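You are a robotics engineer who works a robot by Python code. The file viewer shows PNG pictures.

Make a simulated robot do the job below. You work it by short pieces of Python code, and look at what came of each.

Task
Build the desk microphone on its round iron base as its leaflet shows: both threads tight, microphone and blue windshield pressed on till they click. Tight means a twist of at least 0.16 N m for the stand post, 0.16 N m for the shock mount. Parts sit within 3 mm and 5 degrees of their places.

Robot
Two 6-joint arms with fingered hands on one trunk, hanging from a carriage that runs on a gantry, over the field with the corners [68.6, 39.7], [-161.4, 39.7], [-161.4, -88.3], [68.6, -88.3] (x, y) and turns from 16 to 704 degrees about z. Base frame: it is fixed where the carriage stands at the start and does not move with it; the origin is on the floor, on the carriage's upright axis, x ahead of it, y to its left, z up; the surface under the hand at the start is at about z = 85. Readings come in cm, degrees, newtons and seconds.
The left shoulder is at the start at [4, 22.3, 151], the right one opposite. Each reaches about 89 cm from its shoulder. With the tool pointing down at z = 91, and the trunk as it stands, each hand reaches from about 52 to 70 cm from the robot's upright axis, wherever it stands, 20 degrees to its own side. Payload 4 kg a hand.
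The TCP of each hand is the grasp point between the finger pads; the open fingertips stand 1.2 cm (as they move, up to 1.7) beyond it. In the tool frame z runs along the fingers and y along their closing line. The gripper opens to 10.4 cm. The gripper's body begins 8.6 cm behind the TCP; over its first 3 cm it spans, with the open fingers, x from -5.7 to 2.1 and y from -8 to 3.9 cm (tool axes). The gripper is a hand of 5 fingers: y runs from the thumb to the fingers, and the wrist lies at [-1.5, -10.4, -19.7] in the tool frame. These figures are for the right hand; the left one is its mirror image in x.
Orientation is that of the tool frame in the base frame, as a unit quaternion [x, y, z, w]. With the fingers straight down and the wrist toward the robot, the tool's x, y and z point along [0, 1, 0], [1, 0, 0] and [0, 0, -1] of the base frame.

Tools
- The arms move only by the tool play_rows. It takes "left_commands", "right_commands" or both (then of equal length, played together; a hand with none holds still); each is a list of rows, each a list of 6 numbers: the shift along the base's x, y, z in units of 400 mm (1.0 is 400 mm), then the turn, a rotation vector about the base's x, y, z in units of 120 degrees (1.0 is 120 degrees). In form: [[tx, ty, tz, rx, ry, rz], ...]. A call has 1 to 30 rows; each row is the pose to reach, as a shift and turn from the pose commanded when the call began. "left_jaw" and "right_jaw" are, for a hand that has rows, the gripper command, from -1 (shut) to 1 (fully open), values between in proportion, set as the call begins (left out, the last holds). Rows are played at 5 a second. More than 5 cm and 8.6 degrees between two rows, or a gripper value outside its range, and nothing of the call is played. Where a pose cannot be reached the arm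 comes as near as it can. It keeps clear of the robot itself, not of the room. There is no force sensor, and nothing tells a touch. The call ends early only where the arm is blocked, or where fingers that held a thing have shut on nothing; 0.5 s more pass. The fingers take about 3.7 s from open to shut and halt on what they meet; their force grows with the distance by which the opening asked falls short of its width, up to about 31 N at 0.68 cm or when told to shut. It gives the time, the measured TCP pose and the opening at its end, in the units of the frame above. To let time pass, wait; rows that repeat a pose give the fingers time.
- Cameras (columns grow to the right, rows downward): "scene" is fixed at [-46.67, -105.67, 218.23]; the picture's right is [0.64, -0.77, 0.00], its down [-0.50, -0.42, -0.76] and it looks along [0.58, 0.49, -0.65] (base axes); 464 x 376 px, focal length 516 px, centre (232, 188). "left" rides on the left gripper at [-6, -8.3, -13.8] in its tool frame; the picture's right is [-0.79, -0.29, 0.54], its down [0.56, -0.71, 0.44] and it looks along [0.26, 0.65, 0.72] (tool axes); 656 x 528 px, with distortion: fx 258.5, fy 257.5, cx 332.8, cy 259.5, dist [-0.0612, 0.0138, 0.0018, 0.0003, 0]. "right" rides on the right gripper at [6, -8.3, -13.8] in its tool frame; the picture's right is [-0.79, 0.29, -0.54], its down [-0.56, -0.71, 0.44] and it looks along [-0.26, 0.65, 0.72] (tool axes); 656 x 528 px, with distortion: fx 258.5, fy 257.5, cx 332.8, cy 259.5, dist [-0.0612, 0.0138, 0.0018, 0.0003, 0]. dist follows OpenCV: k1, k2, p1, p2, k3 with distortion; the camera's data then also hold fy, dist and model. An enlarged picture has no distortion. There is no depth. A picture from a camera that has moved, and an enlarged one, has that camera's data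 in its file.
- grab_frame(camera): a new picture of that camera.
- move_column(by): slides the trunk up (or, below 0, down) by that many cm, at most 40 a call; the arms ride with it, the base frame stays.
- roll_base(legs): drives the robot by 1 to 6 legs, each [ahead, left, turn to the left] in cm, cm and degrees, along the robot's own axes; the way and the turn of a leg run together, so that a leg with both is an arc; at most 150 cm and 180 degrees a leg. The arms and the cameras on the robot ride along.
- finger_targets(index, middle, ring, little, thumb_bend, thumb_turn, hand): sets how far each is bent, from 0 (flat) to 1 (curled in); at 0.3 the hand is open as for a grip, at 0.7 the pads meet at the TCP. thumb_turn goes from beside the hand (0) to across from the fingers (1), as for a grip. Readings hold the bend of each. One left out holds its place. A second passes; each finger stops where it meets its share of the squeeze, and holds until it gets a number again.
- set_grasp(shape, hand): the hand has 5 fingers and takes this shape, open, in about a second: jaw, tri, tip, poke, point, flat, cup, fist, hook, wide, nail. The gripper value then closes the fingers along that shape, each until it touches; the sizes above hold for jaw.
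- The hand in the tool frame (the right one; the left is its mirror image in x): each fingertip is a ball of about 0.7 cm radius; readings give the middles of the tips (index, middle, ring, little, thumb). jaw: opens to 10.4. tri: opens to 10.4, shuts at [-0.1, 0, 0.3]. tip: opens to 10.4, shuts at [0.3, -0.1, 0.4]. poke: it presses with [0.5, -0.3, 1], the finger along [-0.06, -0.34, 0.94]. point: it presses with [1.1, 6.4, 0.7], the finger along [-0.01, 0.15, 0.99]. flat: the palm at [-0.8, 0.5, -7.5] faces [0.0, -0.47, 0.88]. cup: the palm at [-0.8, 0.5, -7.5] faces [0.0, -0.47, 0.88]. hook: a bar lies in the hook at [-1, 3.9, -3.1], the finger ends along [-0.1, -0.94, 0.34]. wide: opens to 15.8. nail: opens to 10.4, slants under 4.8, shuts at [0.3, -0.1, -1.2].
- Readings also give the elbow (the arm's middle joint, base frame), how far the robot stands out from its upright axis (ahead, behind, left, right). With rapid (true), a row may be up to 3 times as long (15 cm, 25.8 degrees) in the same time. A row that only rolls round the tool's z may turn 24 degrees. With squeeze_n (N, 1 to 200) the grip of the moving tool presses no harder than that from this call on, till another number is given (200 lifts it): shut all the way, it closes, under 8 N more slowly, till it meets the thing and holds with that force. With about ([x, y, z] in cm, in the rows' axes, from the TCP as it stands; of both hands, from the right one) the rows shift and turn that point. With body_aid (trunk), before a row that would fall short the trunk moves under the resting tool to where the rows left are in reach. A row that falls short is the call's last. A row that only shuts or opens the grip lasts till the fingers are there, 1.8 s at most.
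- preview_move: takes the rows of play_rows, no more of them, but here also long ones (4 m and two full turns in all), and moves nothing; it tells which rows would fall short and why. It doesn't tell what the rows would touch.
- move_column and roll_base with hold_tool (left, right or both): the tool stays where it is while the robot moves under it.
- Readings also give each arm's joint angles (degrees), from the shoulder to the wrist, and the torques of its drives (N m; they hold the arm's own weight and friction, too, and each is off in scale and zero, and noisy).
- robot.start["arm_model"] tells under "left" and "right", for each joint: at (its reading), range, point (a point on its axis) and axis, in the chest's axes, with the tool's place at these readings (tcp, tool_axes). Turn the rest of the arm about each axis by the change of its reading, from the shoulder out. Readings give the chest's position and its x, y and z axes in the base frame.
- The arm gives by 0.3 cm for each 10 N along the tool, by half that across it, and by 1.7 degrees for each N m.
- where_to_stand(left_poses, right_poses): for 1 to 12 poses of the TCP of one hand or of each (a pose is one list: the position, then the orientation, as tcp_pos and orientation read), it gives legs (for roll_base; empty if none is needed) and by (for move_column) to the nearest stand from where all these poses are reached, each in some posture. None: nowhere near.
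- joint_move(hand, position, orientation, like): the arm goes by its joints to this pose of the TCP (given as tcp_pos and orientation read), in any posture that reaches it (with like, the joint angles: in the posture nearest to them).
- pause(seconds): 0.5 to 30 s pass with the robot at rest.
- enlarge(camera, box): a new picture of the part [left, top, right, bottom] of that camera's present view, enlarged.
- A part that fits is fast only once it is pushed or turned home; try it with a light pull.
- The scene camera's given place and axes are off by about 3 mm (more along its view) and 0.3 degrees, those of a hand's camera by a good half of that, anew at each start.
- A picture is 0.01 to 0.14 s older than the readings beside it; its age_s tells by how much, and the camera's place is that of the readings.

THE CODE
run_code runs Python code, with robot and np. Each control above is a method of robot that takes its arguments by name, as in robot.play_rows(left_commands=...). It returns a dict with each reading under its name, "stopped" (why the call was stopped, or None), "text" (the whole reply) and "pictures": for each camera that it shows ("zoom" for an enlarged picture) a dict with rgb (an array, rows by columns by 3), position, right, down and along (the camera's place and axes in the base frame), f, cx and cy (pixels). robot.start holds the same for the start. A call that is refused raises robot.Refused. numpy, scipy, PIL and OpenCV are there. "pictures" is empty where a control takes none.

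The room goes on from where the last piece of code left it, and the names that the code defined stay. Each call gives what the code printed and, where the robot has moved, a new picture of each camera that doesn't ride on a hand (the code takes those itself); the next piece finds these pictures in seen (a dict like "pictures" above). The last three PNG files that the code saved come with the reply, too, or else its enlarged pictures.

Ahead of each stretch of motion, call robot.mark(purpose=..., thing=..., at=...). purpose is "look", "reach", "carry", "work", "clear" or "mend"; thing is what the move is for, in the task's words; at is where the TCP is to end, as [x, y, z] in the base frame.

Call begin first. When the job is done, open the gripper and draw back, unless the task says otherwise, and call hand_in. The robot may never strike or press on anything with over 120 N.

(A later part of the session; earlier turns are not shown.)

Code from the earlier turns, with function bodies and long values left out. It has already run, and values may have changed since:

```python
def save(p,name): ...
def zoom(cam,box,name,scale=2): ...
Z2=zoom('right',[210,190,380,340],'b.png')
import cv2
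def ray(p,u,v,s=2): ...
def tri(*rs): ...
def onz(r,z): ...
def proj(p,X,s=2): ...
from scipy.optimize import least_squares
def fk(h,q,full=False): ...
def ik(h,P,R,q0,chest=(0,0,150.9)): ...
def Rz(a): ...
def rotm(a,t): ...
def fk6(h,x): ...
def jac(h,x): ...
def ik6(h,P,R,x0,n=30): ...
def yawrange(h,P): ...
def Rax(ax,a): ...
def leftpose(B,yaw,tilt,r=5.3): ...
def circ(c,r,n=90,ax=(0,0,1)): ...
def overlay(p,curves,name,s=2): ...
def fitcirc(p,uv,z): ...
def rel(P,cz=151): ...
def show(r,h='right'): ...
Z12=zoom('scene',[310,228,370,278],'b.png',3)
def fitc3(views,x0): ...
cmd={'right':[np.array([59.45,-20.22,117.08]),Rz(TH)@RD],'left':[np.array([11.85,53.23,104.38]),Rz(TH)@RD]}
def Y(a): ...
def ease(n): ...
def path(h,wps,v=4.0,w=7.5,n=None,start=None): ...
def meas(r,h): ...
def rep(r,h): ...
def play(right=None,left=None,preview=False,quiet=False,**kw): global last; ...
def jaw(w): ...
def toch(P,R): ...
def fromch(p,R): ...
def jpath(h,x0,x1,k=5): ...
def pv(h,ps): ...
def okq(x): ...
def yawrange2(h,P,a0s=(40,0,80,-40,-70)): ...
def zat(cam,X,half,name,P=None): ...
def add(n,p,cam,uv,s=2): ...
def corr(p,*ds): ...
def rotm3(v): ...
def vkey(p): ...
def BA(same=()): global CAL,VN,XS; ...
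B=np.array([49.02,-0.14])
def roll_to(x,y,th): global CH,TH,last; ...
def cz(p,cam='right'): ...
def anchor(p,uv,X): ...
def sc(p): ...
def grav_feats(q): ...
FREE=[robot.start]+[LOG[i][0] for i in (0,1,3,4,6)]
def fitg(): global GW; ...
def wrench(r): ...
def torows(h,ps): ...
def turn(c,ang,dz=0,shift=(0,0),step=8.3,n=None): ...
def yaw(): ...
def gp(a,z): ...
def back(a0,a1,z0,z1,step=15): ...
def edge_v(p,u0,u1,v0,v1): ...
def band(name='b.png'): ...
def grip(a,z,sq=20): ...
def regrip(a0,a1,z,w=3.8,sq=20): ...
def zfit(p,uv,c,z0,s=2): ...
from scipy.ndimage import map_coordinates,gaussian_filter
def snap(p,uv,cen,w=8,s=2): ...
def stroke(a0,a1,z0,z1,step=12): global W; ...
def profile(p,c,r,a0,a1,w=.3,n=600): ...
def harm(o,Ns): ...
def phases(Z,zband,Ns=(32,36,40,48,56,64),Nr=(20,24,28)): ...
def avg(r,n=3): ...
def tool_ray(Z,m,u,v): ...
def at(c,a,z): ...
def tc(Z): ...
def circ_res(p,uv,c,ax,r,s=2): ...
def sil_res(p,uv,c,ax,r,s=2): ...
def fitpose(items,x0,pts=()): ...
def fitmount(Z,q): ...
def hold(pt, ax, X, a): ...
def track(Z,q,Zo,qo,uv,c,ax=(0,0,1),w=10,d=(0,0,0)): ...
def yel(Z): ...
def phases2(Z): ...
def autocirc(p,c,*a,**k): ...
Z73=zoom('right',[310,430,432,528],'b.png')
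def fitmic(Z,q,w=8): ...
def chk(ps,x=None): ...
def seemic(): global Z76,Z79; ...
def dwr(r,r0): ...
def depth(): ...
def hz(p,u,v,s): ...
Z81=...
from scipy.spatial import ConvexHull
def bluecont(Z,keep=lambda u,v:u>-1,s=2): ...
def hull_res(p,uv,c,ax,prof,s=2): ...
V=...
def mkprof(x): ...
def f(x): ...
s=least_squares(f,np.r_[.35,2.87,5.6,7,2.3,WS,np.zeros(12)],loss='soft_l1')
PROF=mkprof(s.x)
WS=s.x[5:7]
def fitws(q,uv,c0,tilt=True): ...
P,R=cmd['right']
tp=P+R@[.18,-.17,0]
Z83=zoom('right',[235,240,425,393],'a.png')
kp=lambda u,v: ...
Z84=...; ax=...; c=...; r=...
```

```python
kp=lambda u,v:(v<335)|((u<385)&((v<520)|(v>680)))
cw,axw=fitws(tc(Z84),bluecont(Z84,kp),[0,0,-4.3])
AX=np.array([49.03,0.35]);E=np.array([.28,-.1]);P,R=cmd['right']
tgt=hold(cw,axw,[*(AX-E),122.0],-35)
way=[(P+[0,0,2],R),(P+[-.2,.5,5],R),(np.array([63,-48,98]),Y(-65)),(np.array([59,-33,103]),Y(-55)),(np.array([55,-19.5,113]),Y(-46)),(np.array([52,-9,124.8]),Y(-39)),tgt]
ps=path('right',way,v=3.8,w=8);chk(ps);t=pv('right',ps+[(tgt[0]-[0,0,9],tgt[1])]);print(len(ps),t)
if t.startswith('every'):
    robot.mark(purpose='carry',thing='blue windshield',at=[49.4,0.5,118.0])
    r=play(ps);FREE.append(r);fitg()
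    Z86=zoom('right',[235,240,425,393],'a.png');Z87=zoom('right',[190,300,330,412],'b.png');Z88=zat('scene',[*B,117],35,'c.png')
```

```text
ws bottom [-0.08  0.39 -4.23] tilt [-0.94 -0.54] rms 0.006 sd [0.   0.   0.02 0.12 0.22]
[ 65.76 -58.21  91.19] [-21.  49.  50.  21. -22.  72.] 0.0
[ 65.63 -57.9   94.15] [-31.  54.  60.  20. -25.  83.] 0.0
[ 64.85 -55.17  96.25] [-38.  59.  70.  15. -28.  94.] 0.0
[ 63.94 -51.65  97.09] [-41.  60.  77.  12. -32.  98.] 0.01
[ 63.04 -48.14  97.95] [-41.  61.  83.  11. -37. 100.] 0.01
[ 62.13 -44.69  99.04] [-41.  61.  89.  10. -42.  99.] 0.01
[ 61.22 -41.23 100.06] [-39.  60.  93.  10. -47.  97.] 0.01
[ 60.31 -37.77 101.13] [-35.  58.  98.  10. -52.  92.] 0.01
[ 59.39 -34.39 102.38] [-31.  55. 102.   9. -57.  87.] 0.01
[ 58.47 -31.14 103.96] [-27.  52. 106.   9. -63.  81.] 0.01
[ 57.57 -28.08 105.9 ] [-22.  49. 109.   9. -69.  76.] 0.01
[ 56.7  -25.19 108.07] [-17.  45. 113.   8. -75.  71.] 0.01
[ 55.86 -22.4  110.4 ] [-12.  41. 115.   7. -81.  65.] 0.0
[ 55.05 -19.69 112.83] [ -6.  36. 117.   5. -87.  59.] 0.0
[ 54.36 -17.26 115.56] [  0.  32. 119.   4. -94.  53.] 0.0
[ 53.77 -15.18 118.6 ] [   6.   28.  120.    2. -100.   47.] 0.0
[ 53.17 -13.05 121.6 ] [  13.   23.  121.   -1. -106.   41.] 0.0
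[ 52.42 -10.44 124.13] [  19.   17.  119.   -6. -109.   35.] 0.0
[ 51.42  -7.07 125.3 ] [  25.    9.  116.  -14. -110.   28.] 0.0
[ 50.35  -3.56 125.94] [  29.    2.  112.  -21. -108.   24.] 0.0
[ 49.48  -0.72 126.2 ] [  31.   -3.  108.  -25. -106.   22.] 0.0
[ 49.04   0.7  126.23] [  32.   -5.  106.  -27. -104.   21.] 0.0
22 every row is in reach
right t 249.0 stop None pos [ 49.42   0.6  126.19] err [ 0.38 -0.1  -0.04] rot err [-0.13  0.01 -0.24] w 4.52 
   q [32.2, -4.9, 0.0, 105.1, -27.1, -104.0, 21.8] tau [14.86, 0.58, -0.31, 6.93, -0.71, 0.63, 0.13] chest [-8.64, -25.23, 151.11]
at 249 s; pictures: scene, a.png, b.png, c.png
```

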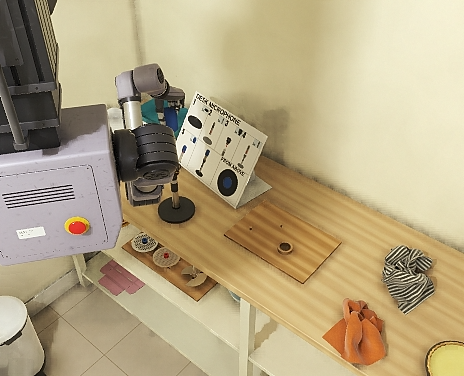

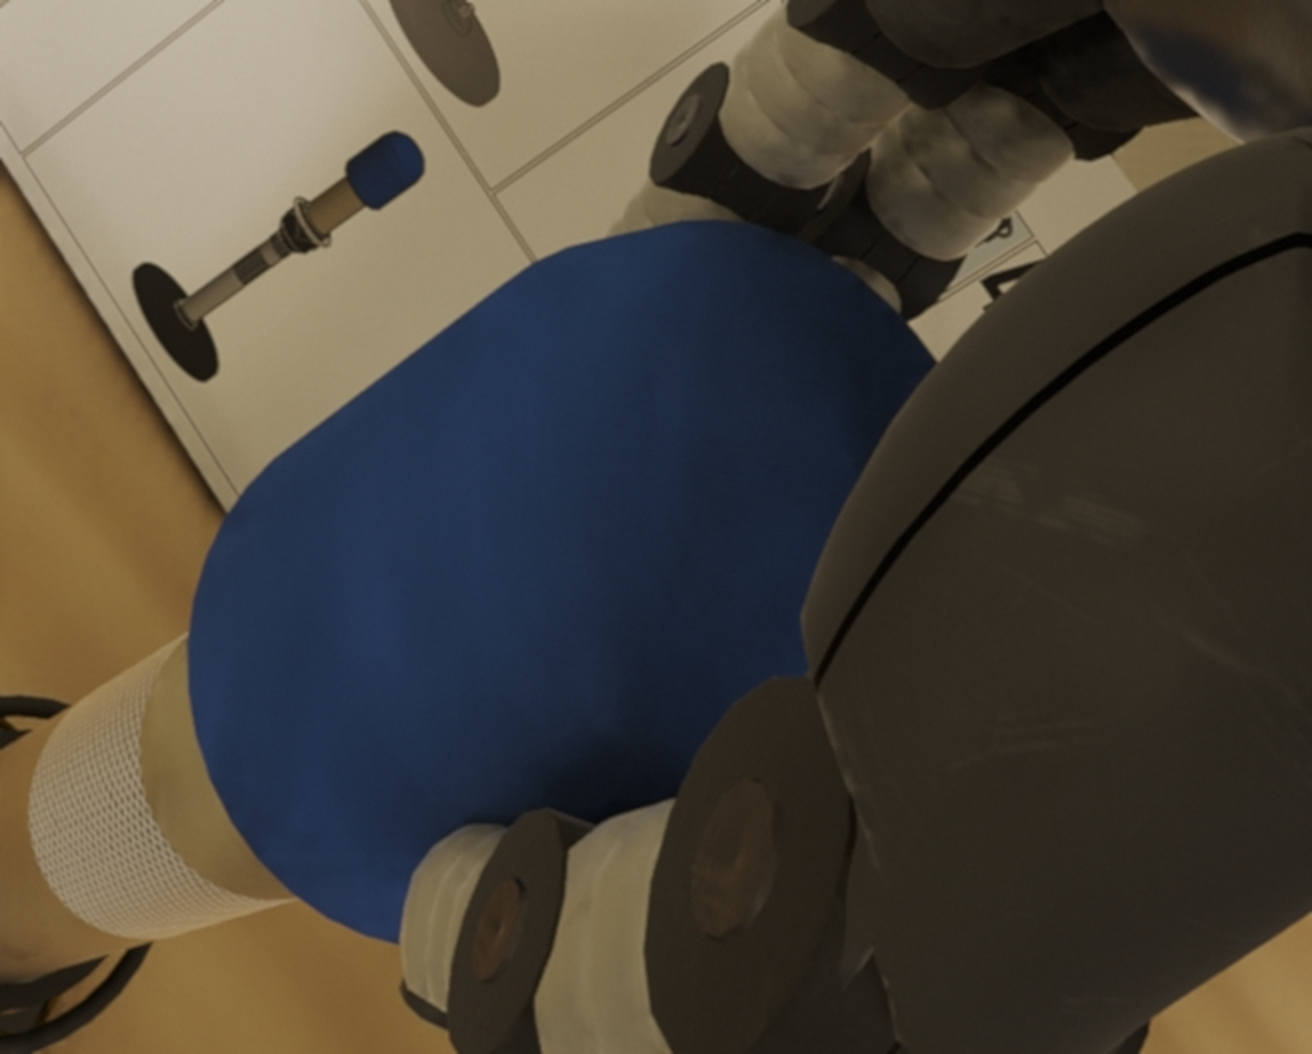

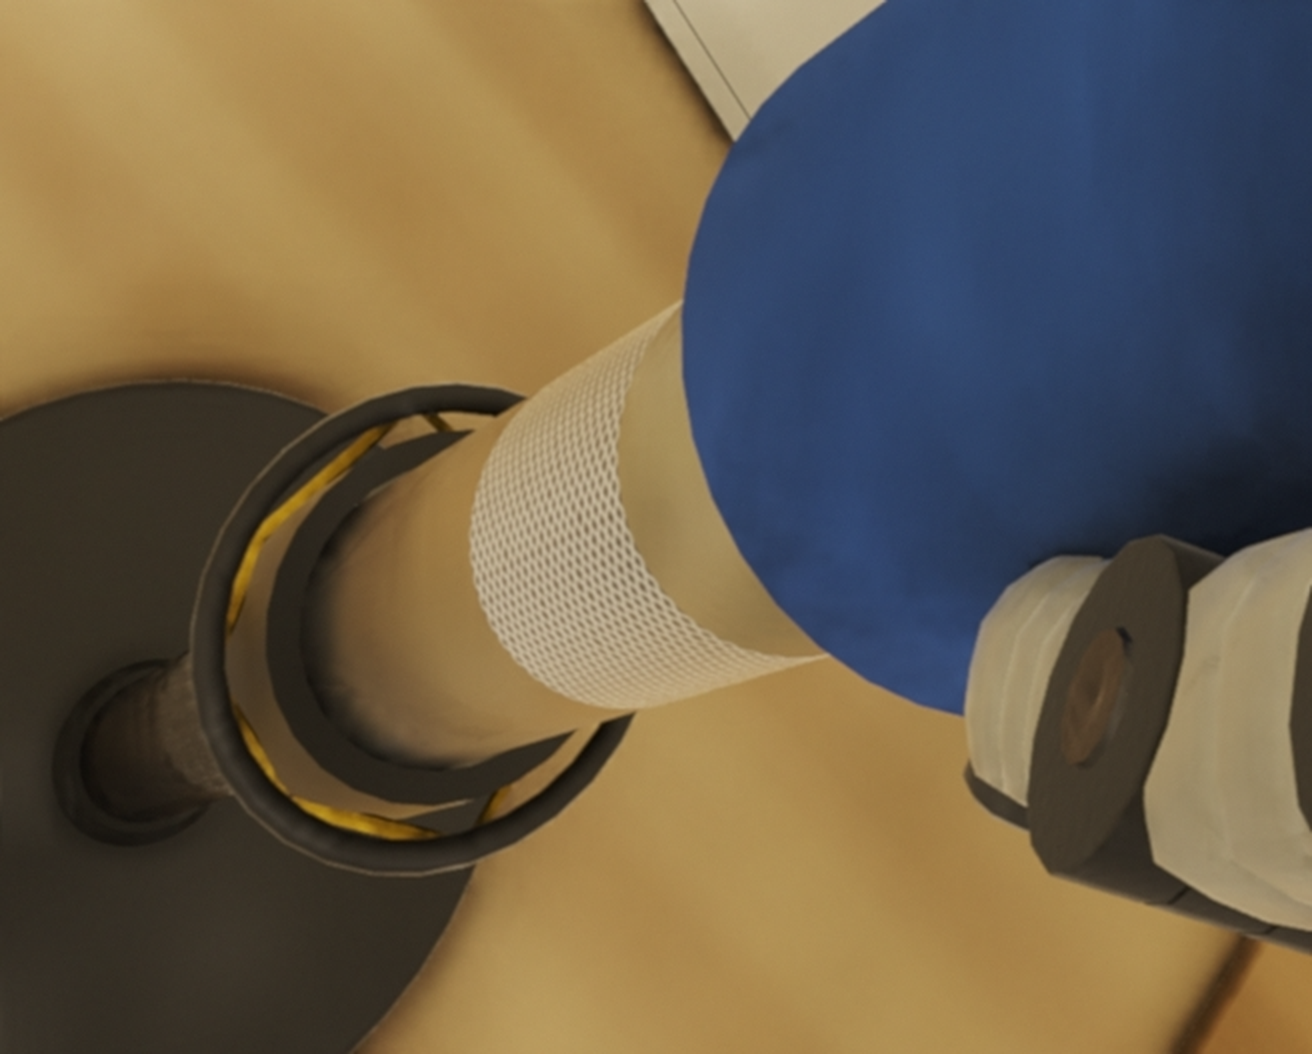

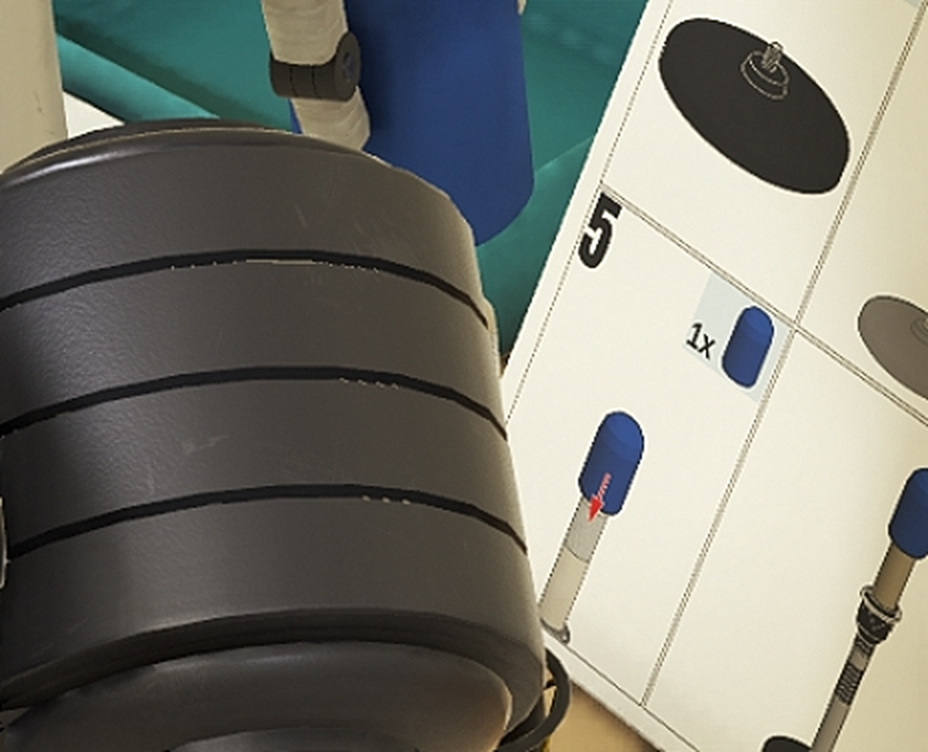

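```python
kp=lambda u,v:(v<335)|(u<385)
c,ax=fitws(cz(Z86),bluecont(Z86,kp),[*AX,122]);cw,axw=fitws(tc(Z86),bluecont(Z86,kp),[0,0,-4.3])
q=cz(Z87)
mt87=[(650,340),(625,395),(618,465),(638,550),(690,620),(770,655)];mb87=[(510,418),(483,465),(470,535),(487,615),(540,682),(610,708)]
cc,rr,uv=autocirc(q,[*AX,106.9],1.855,-70,70,w=12,fixr=True);print('cup',cc)
print('mesh top',fitcirc(q,mt87,118.3),'mesh bot',fitcirc(q,mb87,113.87),zfit(q,mt87,cc[:2],118),zfit(q,mb87,cc[:2],114))
print('post',autocirc(q,[*AX,88.15],1.25,-70,70,w=6,fixr=True)[0])
Z89=zoom('right',[245,250,305,298],'a.png');Z90=zoom('scene',[188,143,228,183],'b.png')
```

```text
ws bottom [ 49.31   0.32 122.07] tilt [-0.02  0.17] rms 0.007 sd [0.   0.   0.02 0.24 0.05]
  ws bottom [-0.06  0.41 -4.19] tilt [-0.94 -0.63] rms 0.007 sd [0.   0.   0.02 0.11 0.21]
cup [ 49.17   0.36 106.9 ]
mesh top (array([49.11,  0.3 ,  1.84]), np.float64(0.011556920411669447)) mesh bot (array([49.13,  0.3 ,  1.86]), np.float64(0.007924423282349657)) (array([118.3 ,   1.86]), np.float64(0.077)) (array([113.86,   1.86]), np.float64(0.061))
post [49.03  0.3  88.15]
at 249 s; pictures: a.png, b.png
```

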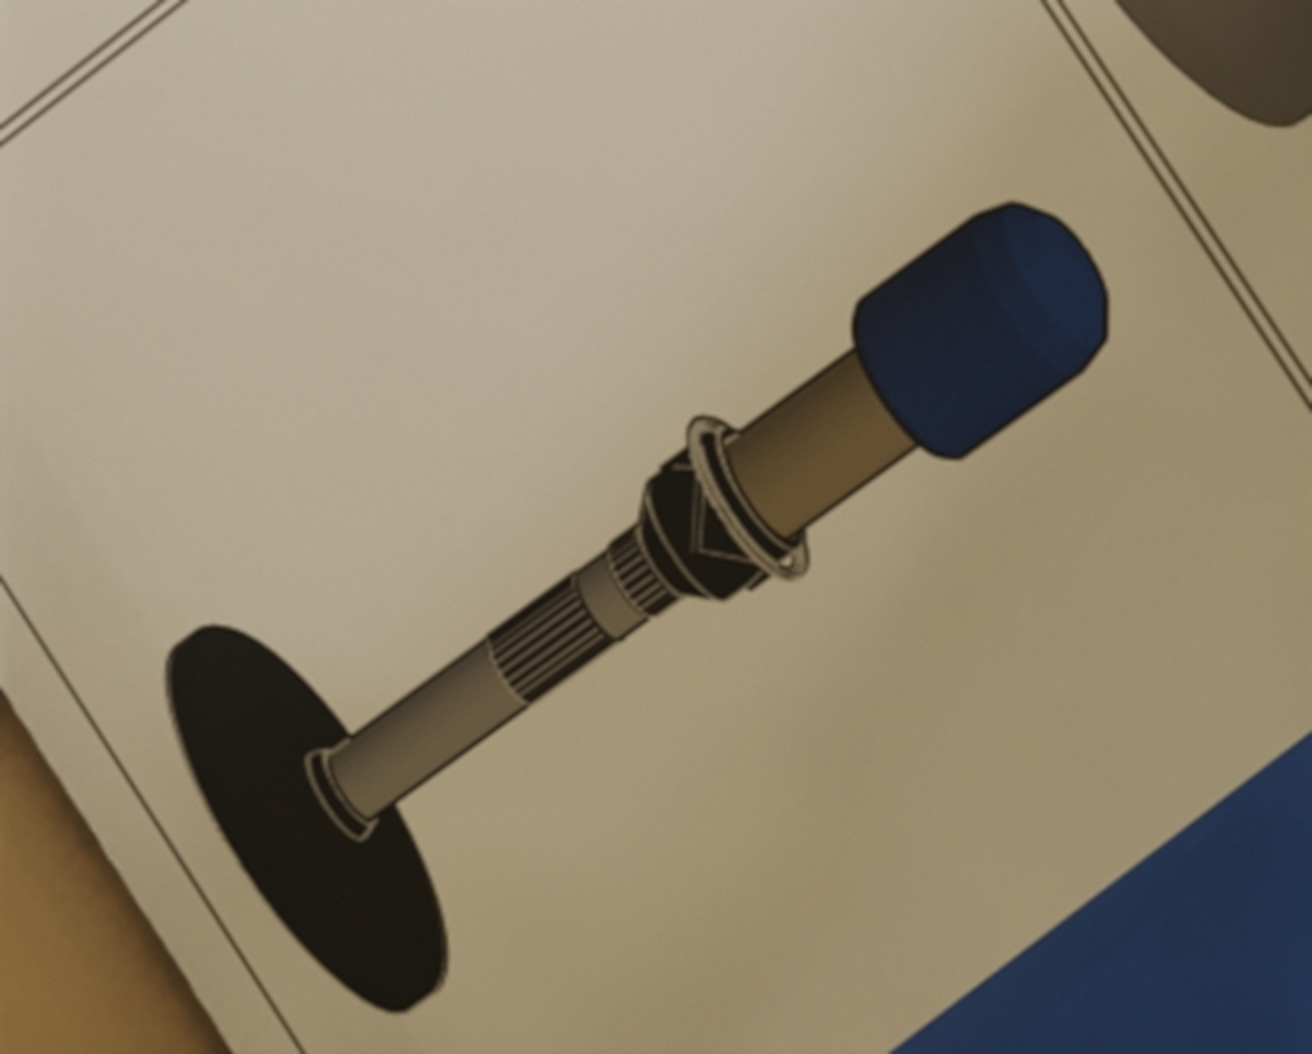

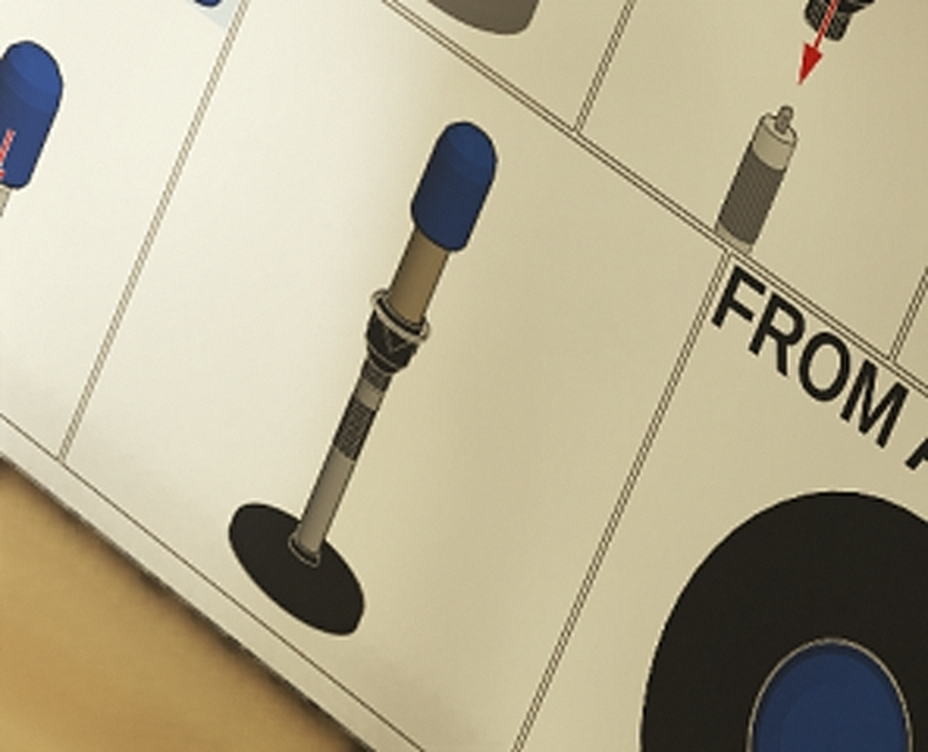

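```python
import inspect
P0,R0=cmd['right'][0].copy(),cmd['right'][1].copy()
d=np.array([-0.19,-0.02,0])
ps=path('right',[(P0+d+[0,0,-1.2],R0),(P0+d+[0,0,-2.5],R0)],v=1.0)
print(len(ps),[np.round(p[0],2) for p in ps])
print(pv('right',ps))
ps2=path('right',[(P0+d+[0,0,-1.2],R0),(P0+d+[0,0,-10.5],R0)],v=1.5)
print(pv('right',ps2))
print(chk(ps2))
print(wrench(last))
```

```text
5 [array([ 48.97,   0.7 , 125.95]), array([ 48.87,   0.69, 125.36]), array([ 48.85,   0.68, 124.62]), array([ 48.85,   0.68, 124.03]), array([ 48.85,   0.68, 123.73])]
every row is in reach
every row is in reach
[ 48.93   0.69 125.68] [  31.   -5.  106.  -27. -104.   22.] 0.01
[ 48.85   0.68 124.55] [  30.   -6.  106.  -27. -102.   22.] 0.0
[ 48.85   0.68 123.12] [  28.   -6.  105.  -27. -100.   23.] 0.0
[ 48.85   0.68 121.7 ] [ 27.  -6. 104. -27. -98.  24.] 0.0
[ 48.85   0.68 120.28] [ 25.  -5. 104. -27. -96.  25.] 0.0
[ 48.85   0.68 118.86] [ 24.  -5. 103. -26. -94.  26.] 0.0
[ 48.85   0.68 117.44] [ 22.  -5. 102. -26. -92.  27.] 0.0
[ 48.85   0.68 116.3 ] [ 21.  -5. 101. -26. -90.  28.] 0.0
[ 48.85   0.68 115.73] [ 21.  -5. 100. -26. -89.  28.] 0.0
[ 20.89  -5.17 100.41 -26.18 -89.17  27.94]
   hand pushes F [-0.74 -1.18  0.05] M [ 0.2  -0.02  0.1 ] sdMz 0.08 dtau [-0.95  0.42  0.84  0.04 -0.09 -0.  ]
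[-1.39 -0.12  0.05  0.1  -0.17  0.1 ]
at 249 s; pictures: scene
```

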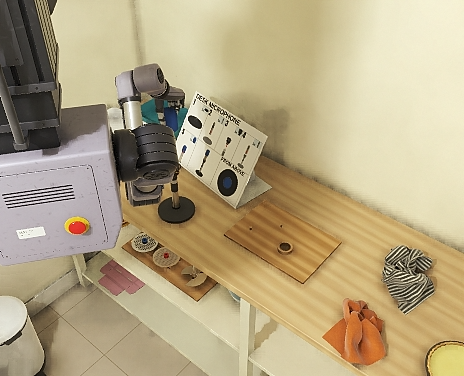

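```python
robot.mark(purpose='carry',thing='blue windshield',at=[49.2,0.55,123.7])
r=play(ps)
rfree=last
Z=zoom('right',[200,240,425,421],'a.png')
Zw=zoom('right',[235,240,425,393],'b.png')
print(fitws(cz(Zw),bluecont(Zw,kp),[*AX,119.6]))
```

```text
right t 250.2 stop None pos [ 49.43   0.59 123.66] err [ 0.58 -0.09 -0.07] rot err [ 0.03  0.03 -0.24] w 4.54 
   q [29.1, -4.8, 0.0, 104.6, -26.6, -100.6, 23.3] tau [15.33, -0.62, -0.33, 6.57, -1.0, 0.72, 0.08] chest [-8.65, -25.23, 151.11]
  ws bottom [ 49.14   0.24 119.4 ] tilt [0.16 0.09] rms 0.009 sd [0.   0.   0.02 0.24 0.06]
(array([ 49.14,   0.24, 119.4 ]), array([0., 0., 1.]))
at 250 s; pictures: scene, a.png, b.png
```

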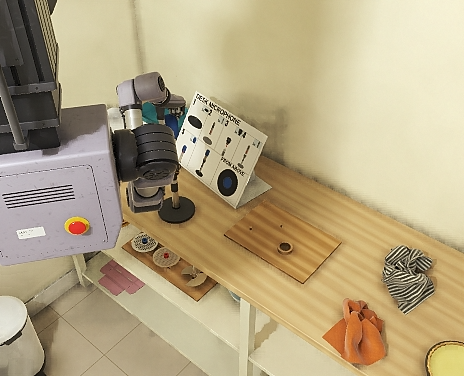

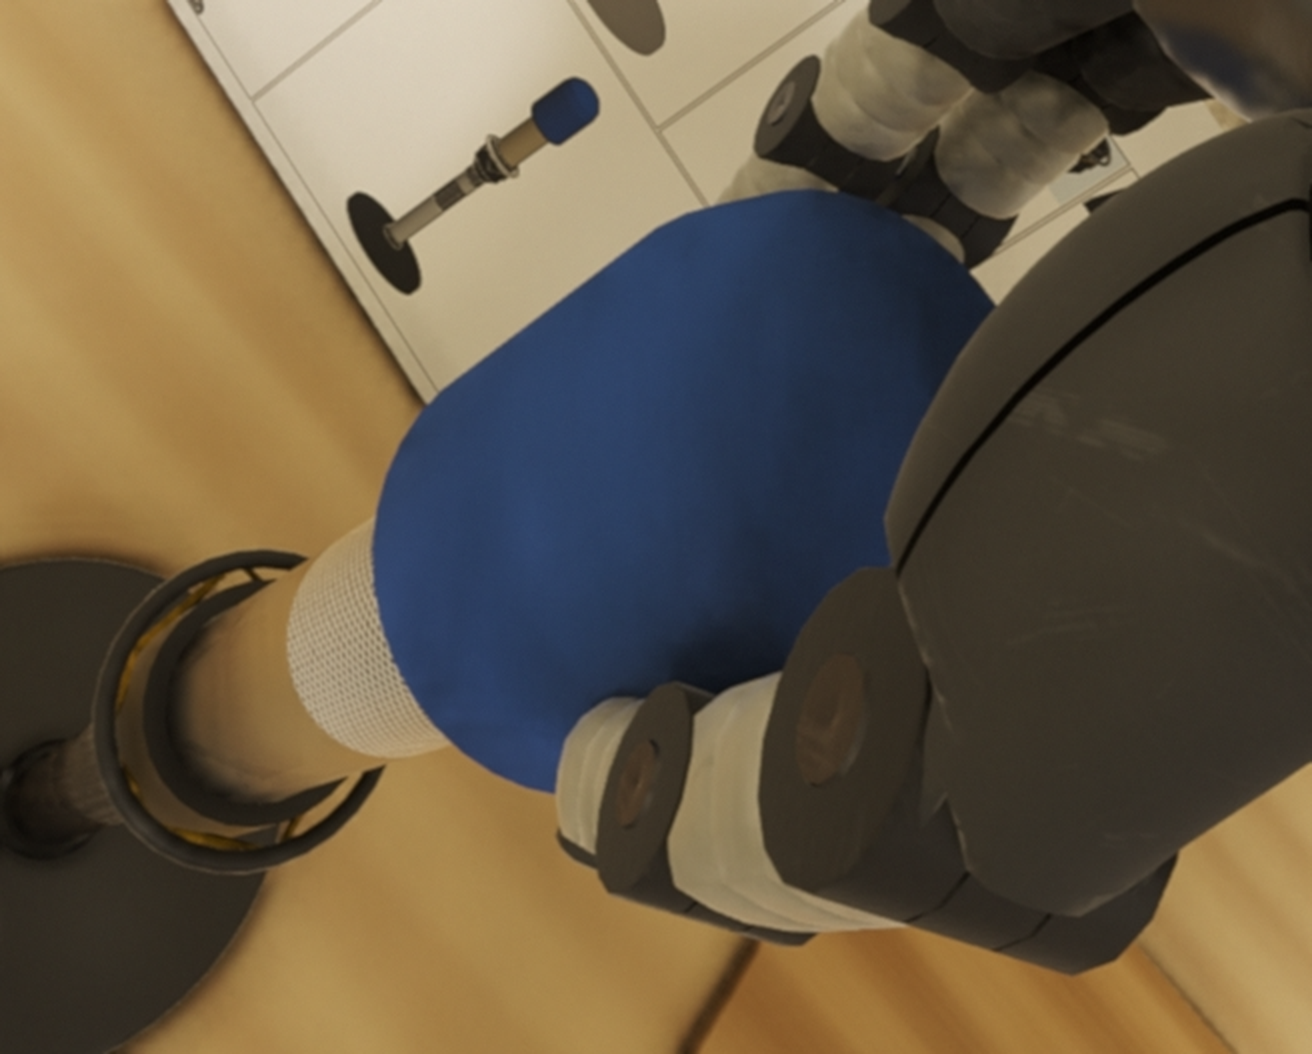

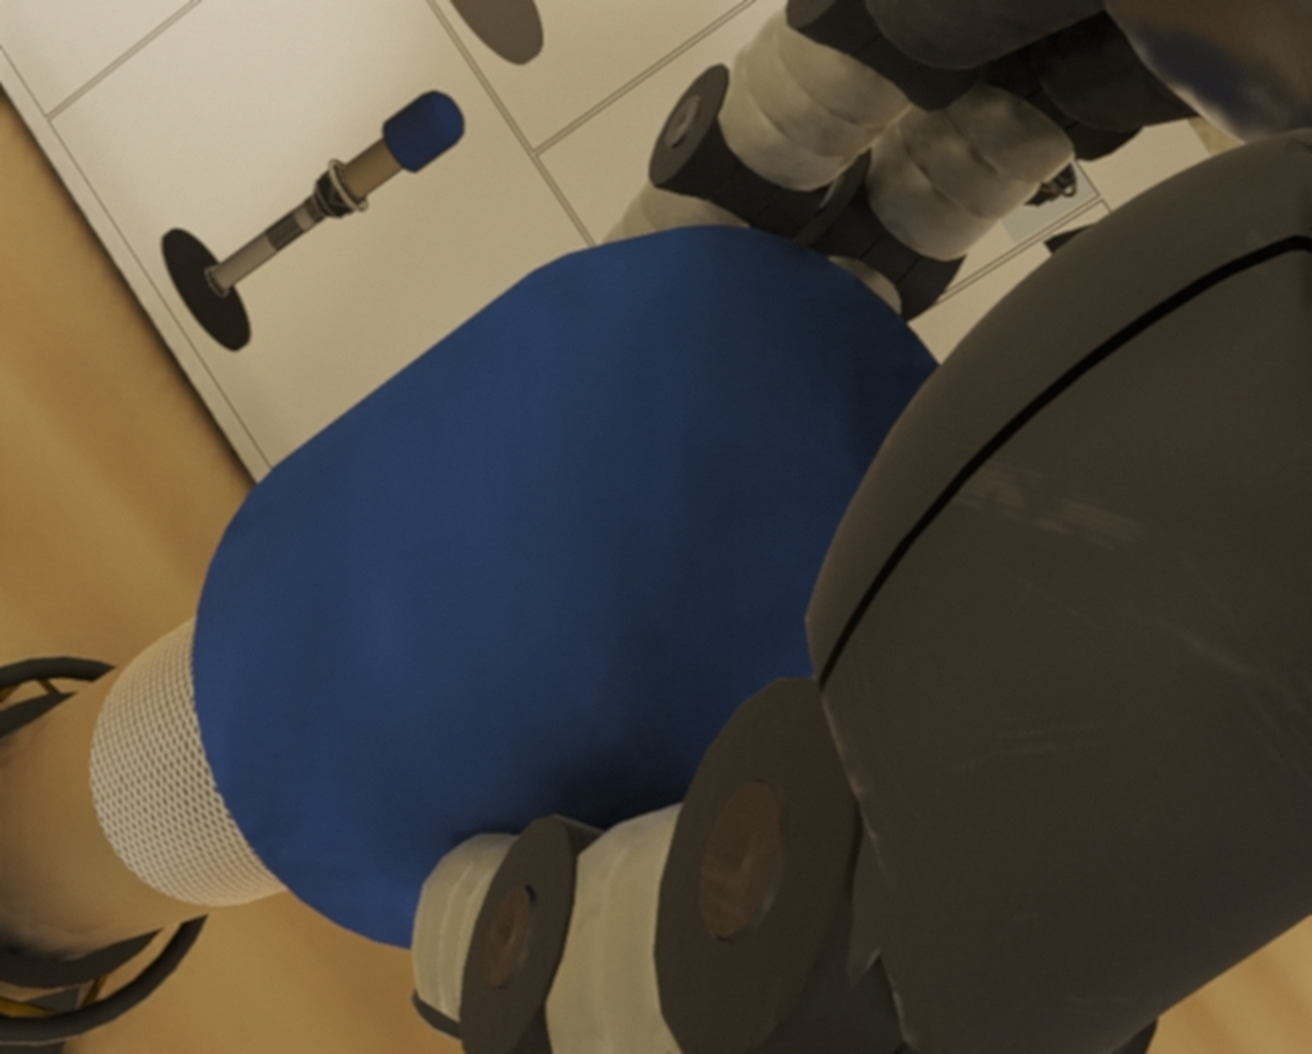

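```python
q=cz(Z)
print(np.array(Z['position']), np.array(Zw['position']))
print('rim',autocirc(q,[*AX,106.9],1.855,-70,70,w=12,fixr=True))
print('mesh',autocirc(q,[49.1,0.3,113.87],1.8,-70,70,w=12,fixr=True))
print('mesh free',autocirc(q,[49.1,0.3,113.87],1.8,-70,70,w=12))
print(fitws(q,bluecont(Z,kp),[*AX,119.4]))
```

```text
[ 39.48   3.88 137.26] [ 39.48   3.88 137.26]
rim (array([ 49.33,   0.23, 106.9 ]), np.float64(1.8549997602913917), array([[214.39, 617.87],
       [212.27, 631.12],
       [205.6 , 639.02],
       [197.05, 646.06],
       [189.9 , 654.68],
       [192.78, 667.14],
       [188.24, 676.6 ],
       [188.32, 686.91],
       [186.91, 696.91],
       [186.48, 706.96],
       [186.33, 717.12],
       [188.64, 726.76],
       [188.97, 737.33],
       [194.8 , 745.37],
       [192.67, 758.83],
       [202.48, 763.88],
       [210.95, 769.08],
       [217.93, 775.46],
       [225.19, 781.58],
       [233.47, 786.13],
       [241.31, 792.  ],
       [250.86, 793.83],
       [260.72, 793.57],
       [269.43, 802.11],
       [279.76, 800.91]]))
mesh (array([ 48.97,   0.42, 113.87]), np.float64(1.8000593583381874), array([[327.03, 549.  ],
       [318.92, 557.47],
       [311.2 , 566.49],
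       [304.52, 576.51],
       [299.  , 587.38],
       [294.04, 598.64],
       [290.89, 610.63],
       [289.15, 622.91],
       [287.1 , 635.26],
       [286.75, 647.81],
       [288.13, 660.26],
       [290.49, 672.52],
       [294.28, 684.33],
       [299.  , 695.73],
       [304.83, 706.49],
       [311.71, 716.48],
       [319.23, 725.95],
       [327.98, 734.08],
       [337.5 , 741.11],
       [347.66, 746.96],
       [358.34, 751.56],
       [369.35, 755.12],
       [380.77, 756.63],
       [392.16, 757.81],
       [403.61, 757.16]]))
mesh free (array([ 48.99,   0.41, 113.87]), np.float64(1.817485257578145), array([[327.89, 548.  ],
       [319.92, 556.67],
       [307.24, 561.88],
       [305.06, 575.49],
       [299.27, 586.32],
       [294.27, 597.69],
       [291.09, 609.78],
       [289.08, 622.14],
       [287.26, 634.64],
       [286.67, 647.34],
       [288.07, 659.92],
       [290.45, 672.34],
       [294.29, 684.29],
       [299.06, 695.82],
       [304.97, 706.7 ],
       [311.75, 716.98],
       [319.54, 726.39],
       [328.55, 734.41],
       [338.15, 741.5 ],
       [348.41, 747.41],
       [359.19, 752.05],
       [370.37, 755.4 ],
       [381.91, 756.68],
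       [393.36, 757.85],
       [404.87, 757.2 ]]))
  ws bottom [ 49.15   0.24 119.38] tilt [0.39 0.02] rms 0.054 sd [0.01 0.01 0.02 0.25 0.13]
(array([ 49.15,   0.24, 119.38]), array([0.01, 0.  , 1.  ]))
at 250 s; pictures: none, as the robot has not moved
```

```python
Zm=zoom('right',[195,305,310,398],'a.png')
qm=cz(Zm)
a=autocirc(qm,[49.0,0.4,113.87],1.8,-75,75,w=10)
print(a[0],a[1])
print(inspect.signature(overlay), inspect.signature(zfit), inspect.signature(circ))
print(zfit(qm,a[2],a[0][:2],113.87))
```

```text
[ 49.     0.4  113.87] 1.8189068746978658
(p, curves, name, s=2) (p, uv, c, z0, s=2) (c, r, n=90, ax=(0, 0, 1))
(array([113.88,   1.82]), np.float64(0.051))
at 250 s; pictures: a.png
```

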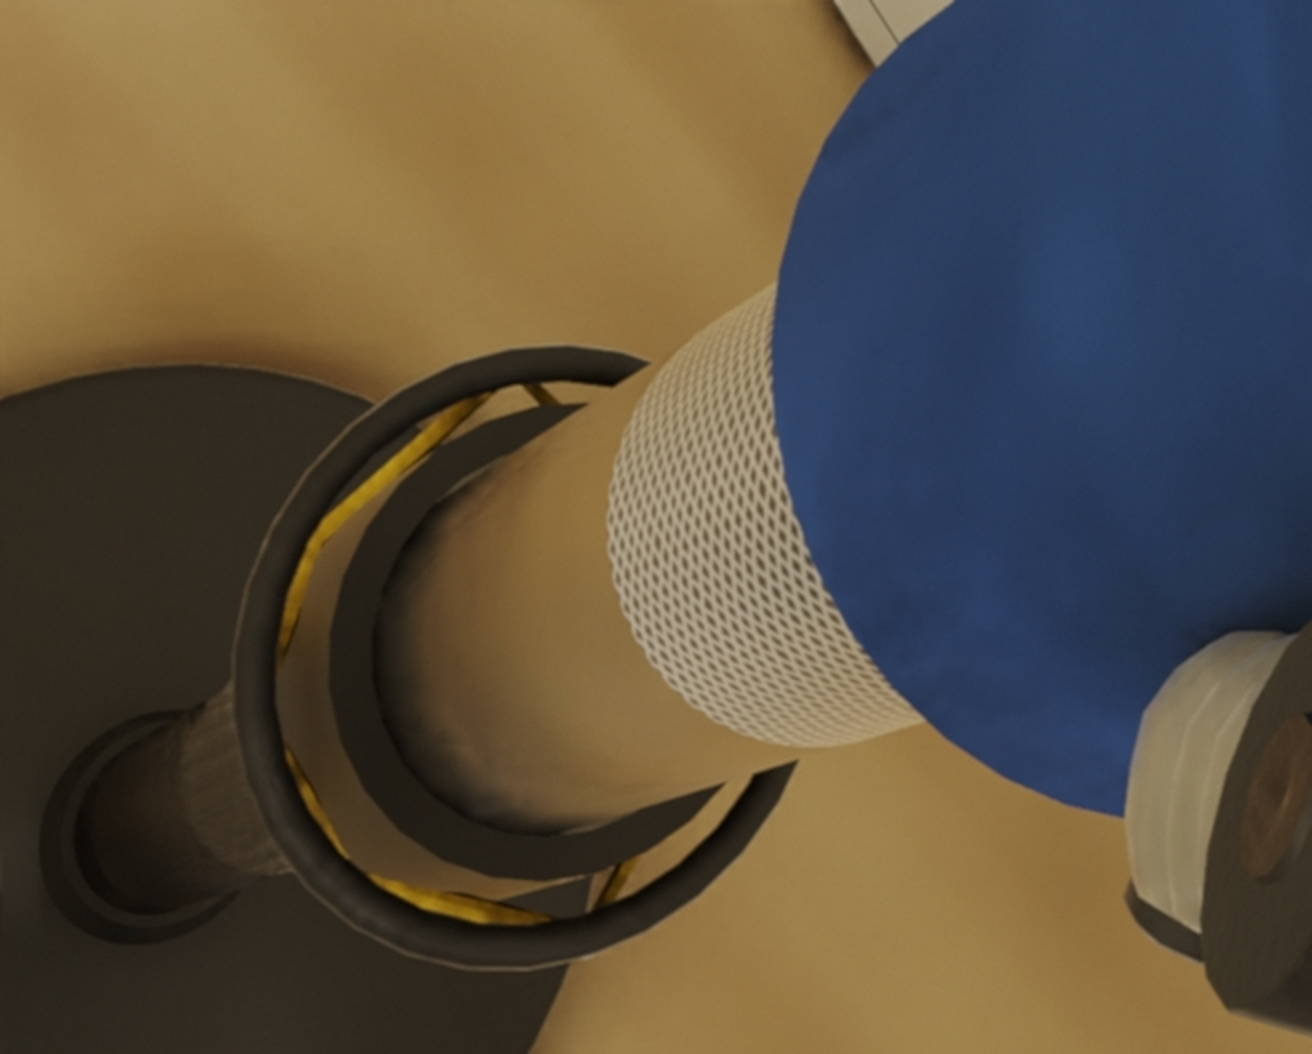

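```python
inner=[(440,503),(405,548),(383,600),(373,655),(383,715),(415,770),(465,812),(520,832),(570,833)]
outer=[(520,414),(455,442),(405,485),(365,535),(341,590),(329,660),(342,740),(375,805),(440,858),(510,880),(580,872),(650,843)]
for z in (106.7,106.9,107.1):
    print(z,fitcirc(qm,inner,z),fitcirc(qm,outer,z))
col=[(165,711),(110,730),(65,775),(42,840),(52,895),(90,932),(140,943),(195,930),(235,897)]
for z in (87.0,87.5,88):
    print(z,fitcirc(qm,col,z))
print(XS)
for z in (113.5,113.7,113.87,114.1):
    print(z,fitcirc(qm,a[2],z))
```

```text
106.7 (array([49.08,  0.38,  1.85]), np.float64(0.019899964162458206)) (array([49.02,  0.4 ,  2.22]), np.float64(0.019799415700488154))
106.9 (array([49.01,  0.4 ,  1.84]), np.float64(0.019769913567573294)) (array([48.96,  0.42,  2.21]), np.float64(0.019670022027564737))
107.1 (array([48.95,  0.43,  1.83]), np.float64(0.019639862820882703)) (array([48.9 ,  0.45,  2.19]), np.float64(0.019540628395348314))
87.0 (array([49.1 ,  0.39,  1.6 ]), np.float64(0.017207930745399835))
87.5 (array([49.  ,  0.42,  1.58]), np.float64(0.017036889206606176))
88 (array([48.91,  0.46,  1.57]), np.float64(0.016865847809628187))
{'pstud': array([ 58.41, -27.5 , 100.41]), 'peg': array([ 66.37, -35.06,  87.36]), 'bstud': array([49.04, -0.14, 89.32]), 'leaf': array([ 64.21, -15.13,  86.33]), 'ringc': array([ 58.15, -42.48,  87.73]), 'ptop': array([ 58.41, -27.49,  99.26,   1.24]), 'mtop': array([ 52.53, -23.42,  92.1 ,   1.85]), 'mic': array([ 66.08, -37.33, 101.34,   1.31]), 'pbot': array([ 58.41, -27.48,  86.31,   1.25]), 'boss': array([49.04, -0.14, 88.15,  1.42]), 'ppeg': array([ 58.41, -27.48,  87.57])}
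113.5 (array([49.15,  0.34,  1.85]), np.float64(0.04790390703948533))
113.7 (array([49.07,  0.37,  1.83]), np.float64(0.047501410756886076))
113.87 (array([49.  ,  0.4 ,  1.82]), np.float64(0.04715928889472587))
114.1 (array([48.91,  0.44,  1.8 ]), np.float64(0.046696418148399976))
at 250 s; pictures: none, as the robot has not moved
```

```python
P0,R0=cmd['right'][0].copy(),cmd['right'][1].copy()
d=np.array([-0.13,0.14,0])
robot.mark(purpose='carry',thing='blue windshield',at=[49.2,0.7,119.9])
ps=[(P0+d*k+[0,0,-z],R0) for k,z in [(0.7,0.2),(1,0.55),(1,1.0),(1,1.55),(1,2.2),(1,2.9),(1,3.45),(1,3.75)]]
t=pv('right',ps); print(t)
if t.startswith('every'):
    r=play(ps)
    print(dwr(last,rfree))
    Z=zoom('right',[200,240,425,421],'a.png')
    print(fitws(cz(Z),bluecont(Z,kp),[*AX,115.7]))
```

```text
every row is in reach
right t 252.1 stop None pos [ 48.98   0.6  119.84] err [ 0.26 -0.22 -0.14] rot err [-0.04 -0.06 -0.24] w 4.51 
   q [24.9, -5.5, 0.0, 102.8, -27.0, -95.0, 25.5] tau [13.51, -1.64, -0.28, 6.3, -0.56, 0.28, 0.06] chest [-8.62, -25.23, 151.11]
   hand pushes F [-1.99  0.37 -1.92] M [0.02 0.05 0.06] sdMz 0.09 dtau [-1.15 -0.81 -0.71  0.54 -0.43 -0.03]
[-0.9   1.81 -1.92  0.05  0.02  0.06]
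  ws bottom [ 48.97   0.48 115.77] tilt [-0.68  1.27] rms 0.044 sd [0.02 0.01 0.03 0.24 0.15]
(array([ 48.97,   0.48, 115.77]), array([-0.01,  0.02,  1.  ]))
at 252 s; pictures: scene, a.png
```

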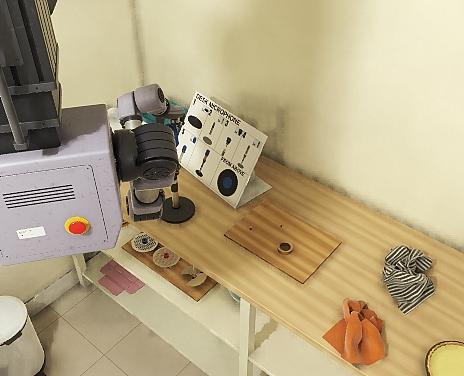

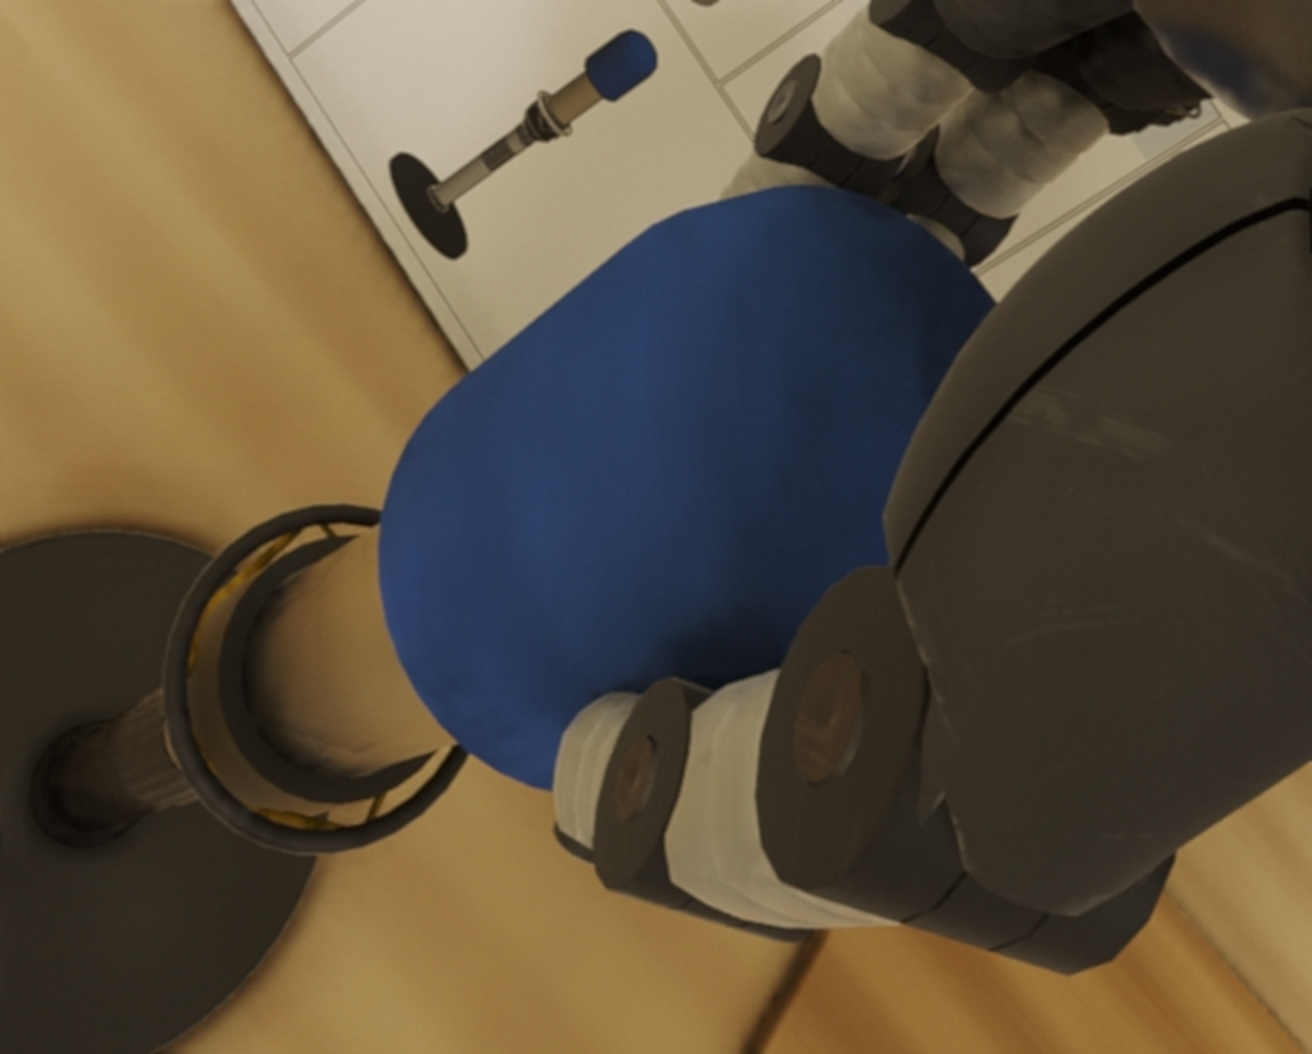

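```python
P0,R0=cmd['right'][0].copy(),cmd['right'][1].copy()
robot.mark(purpose='work',thing='blue windshield',at=[49.1,0.6,117.2])
ps=[(P0+[0,0,-z],R0) for z in [0.3,0.8,1.3,1.75,2.1,2.4,2.65,2.85]]
t=pv('right',ps); print(t)
if t.startswith('every'):
    r=play(ps)
    print(dwr(last,rfree))
    Z=zoom('right',[200,240,425,421],'a.png')
    print(fitws(cz(Z),bluecont(Z,kp),[*AX,113.5]))
```

```text
every row is in reach
right t 253.9 stop None pos [ 49.24   0.72 117.43] err [ 0.52 -0.1   0.3 ] rot err [ 0.27 -0.42 -0.33] w 4.57 
   q [22.5, -5.3, 0.0, 101.3, -26.6, -91.3, 27.2] tau [9.39, -1.84, -0.32, 3.77, 0.3, -0.09, 0.05] chest [-8.61, -25.08, 150.93]
   hand pushes F [ -0.17   1.91 -10.44] M [0.08 0.09 0.09] sdMz 0.09 dtau [-4.86 -1.06 -3.48  1.47 -0.78 -0.02]
[  1.42   1.29 -10.44   0.12  -0.01   0.09]
  ws bottom [ 49.04   0.54 113.44] tilt [ 0.34 -0.14] rms 0.076 sd [0.01 0.01 0.02 0.25 0.12]
(array([ 49.04,   0.54, 113.44]), array([ 0.01, -0.  ,  1.  ]))
at 254 s; pictures: scene, a.png
```

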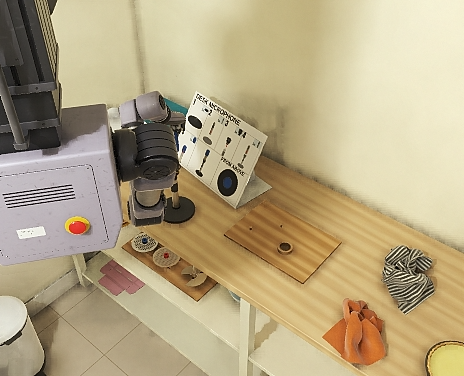

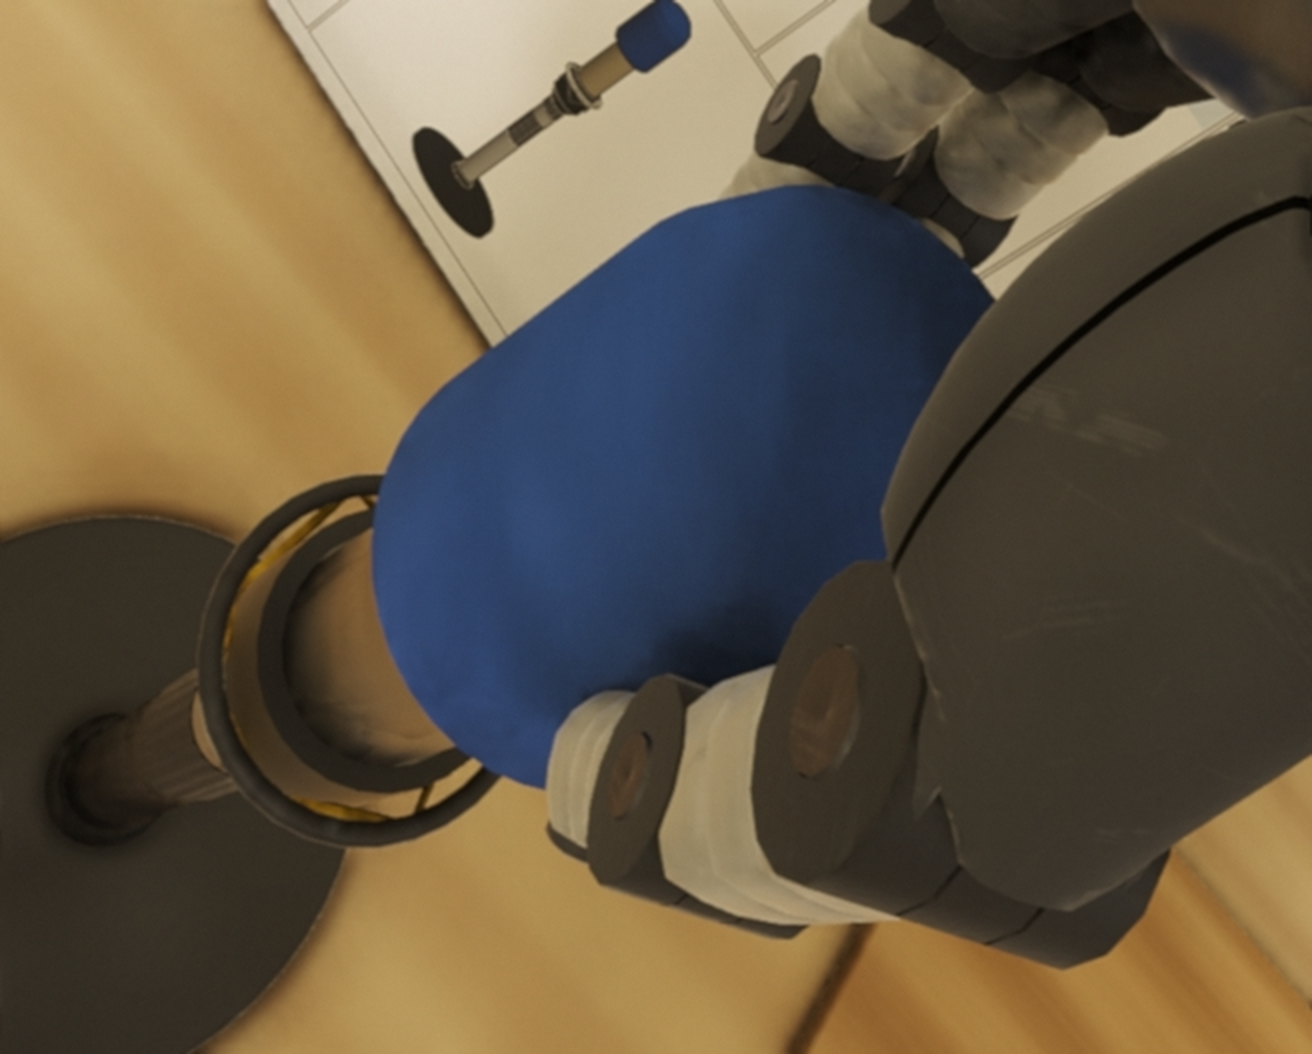

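```python
Z10=Z
P0,R0=cmd['right'][0].copy(),cmd['right'][1].copy()
ps=[(P0+[0,0,-z],R0) for z in [0.25,0.5,0.7,0.85]]
t=pv('right',ps); print(t)
if t.startswith('every'):
    r=play(ps,right_jaw=-1,squeeze_n=26)
    print(dwr(last,rfree))
    Z=zoom('right',[200,240,425,421],'a.png')
    print(fitws(cz(Z),bluecont(Z,kp),[*AX,113.3]))
    print(last['right_fingertips'])
```

```text
every row is in reach
right t 255.0 stop None pos [ 49.22   0.78 117.31] err [ 0.5  -0.04  1.03] rot err [ 0.31 -0.17 -0.4 ] w 4.46 
   q [22.4, -5.0, 0.0, 101.1, -26.3, -91.0, 27.6] tau [2.39, -1.46, 0.08, -0.83, 1.0, -1.1, -0.18] chest [-8.57, -25.04, 150.93]
   hand pushes F [  3.07   0.95 -24.26] M [0.1  0.02 0.16] sdMz 0.09 dtau [-11.84  -0.77  -8.09   2.18  -1.77  -0.24]
[  2.61  -1.88 -24.26   0.08  -0.06   0.16]
  ws bottom [ 49.12   0.4  113.41] tilt [ 0.93 -0.17] rms 0.071 sd [0.01 0.01 0.03 0.28 0.13]
(array([ 49.12,   0.4 , 113.41]), array([ 0.02, -0.  ,  1.  ]))
[[0.78, 2.54, 0.46], [-1.0, 2.58, 0.3], [-2.7, -0.43, -6.59], [-4.35, -0.66, -7.05], [-0.11, -3.88, 0.26]]
at 255 s; pictures: scene, a.png
```

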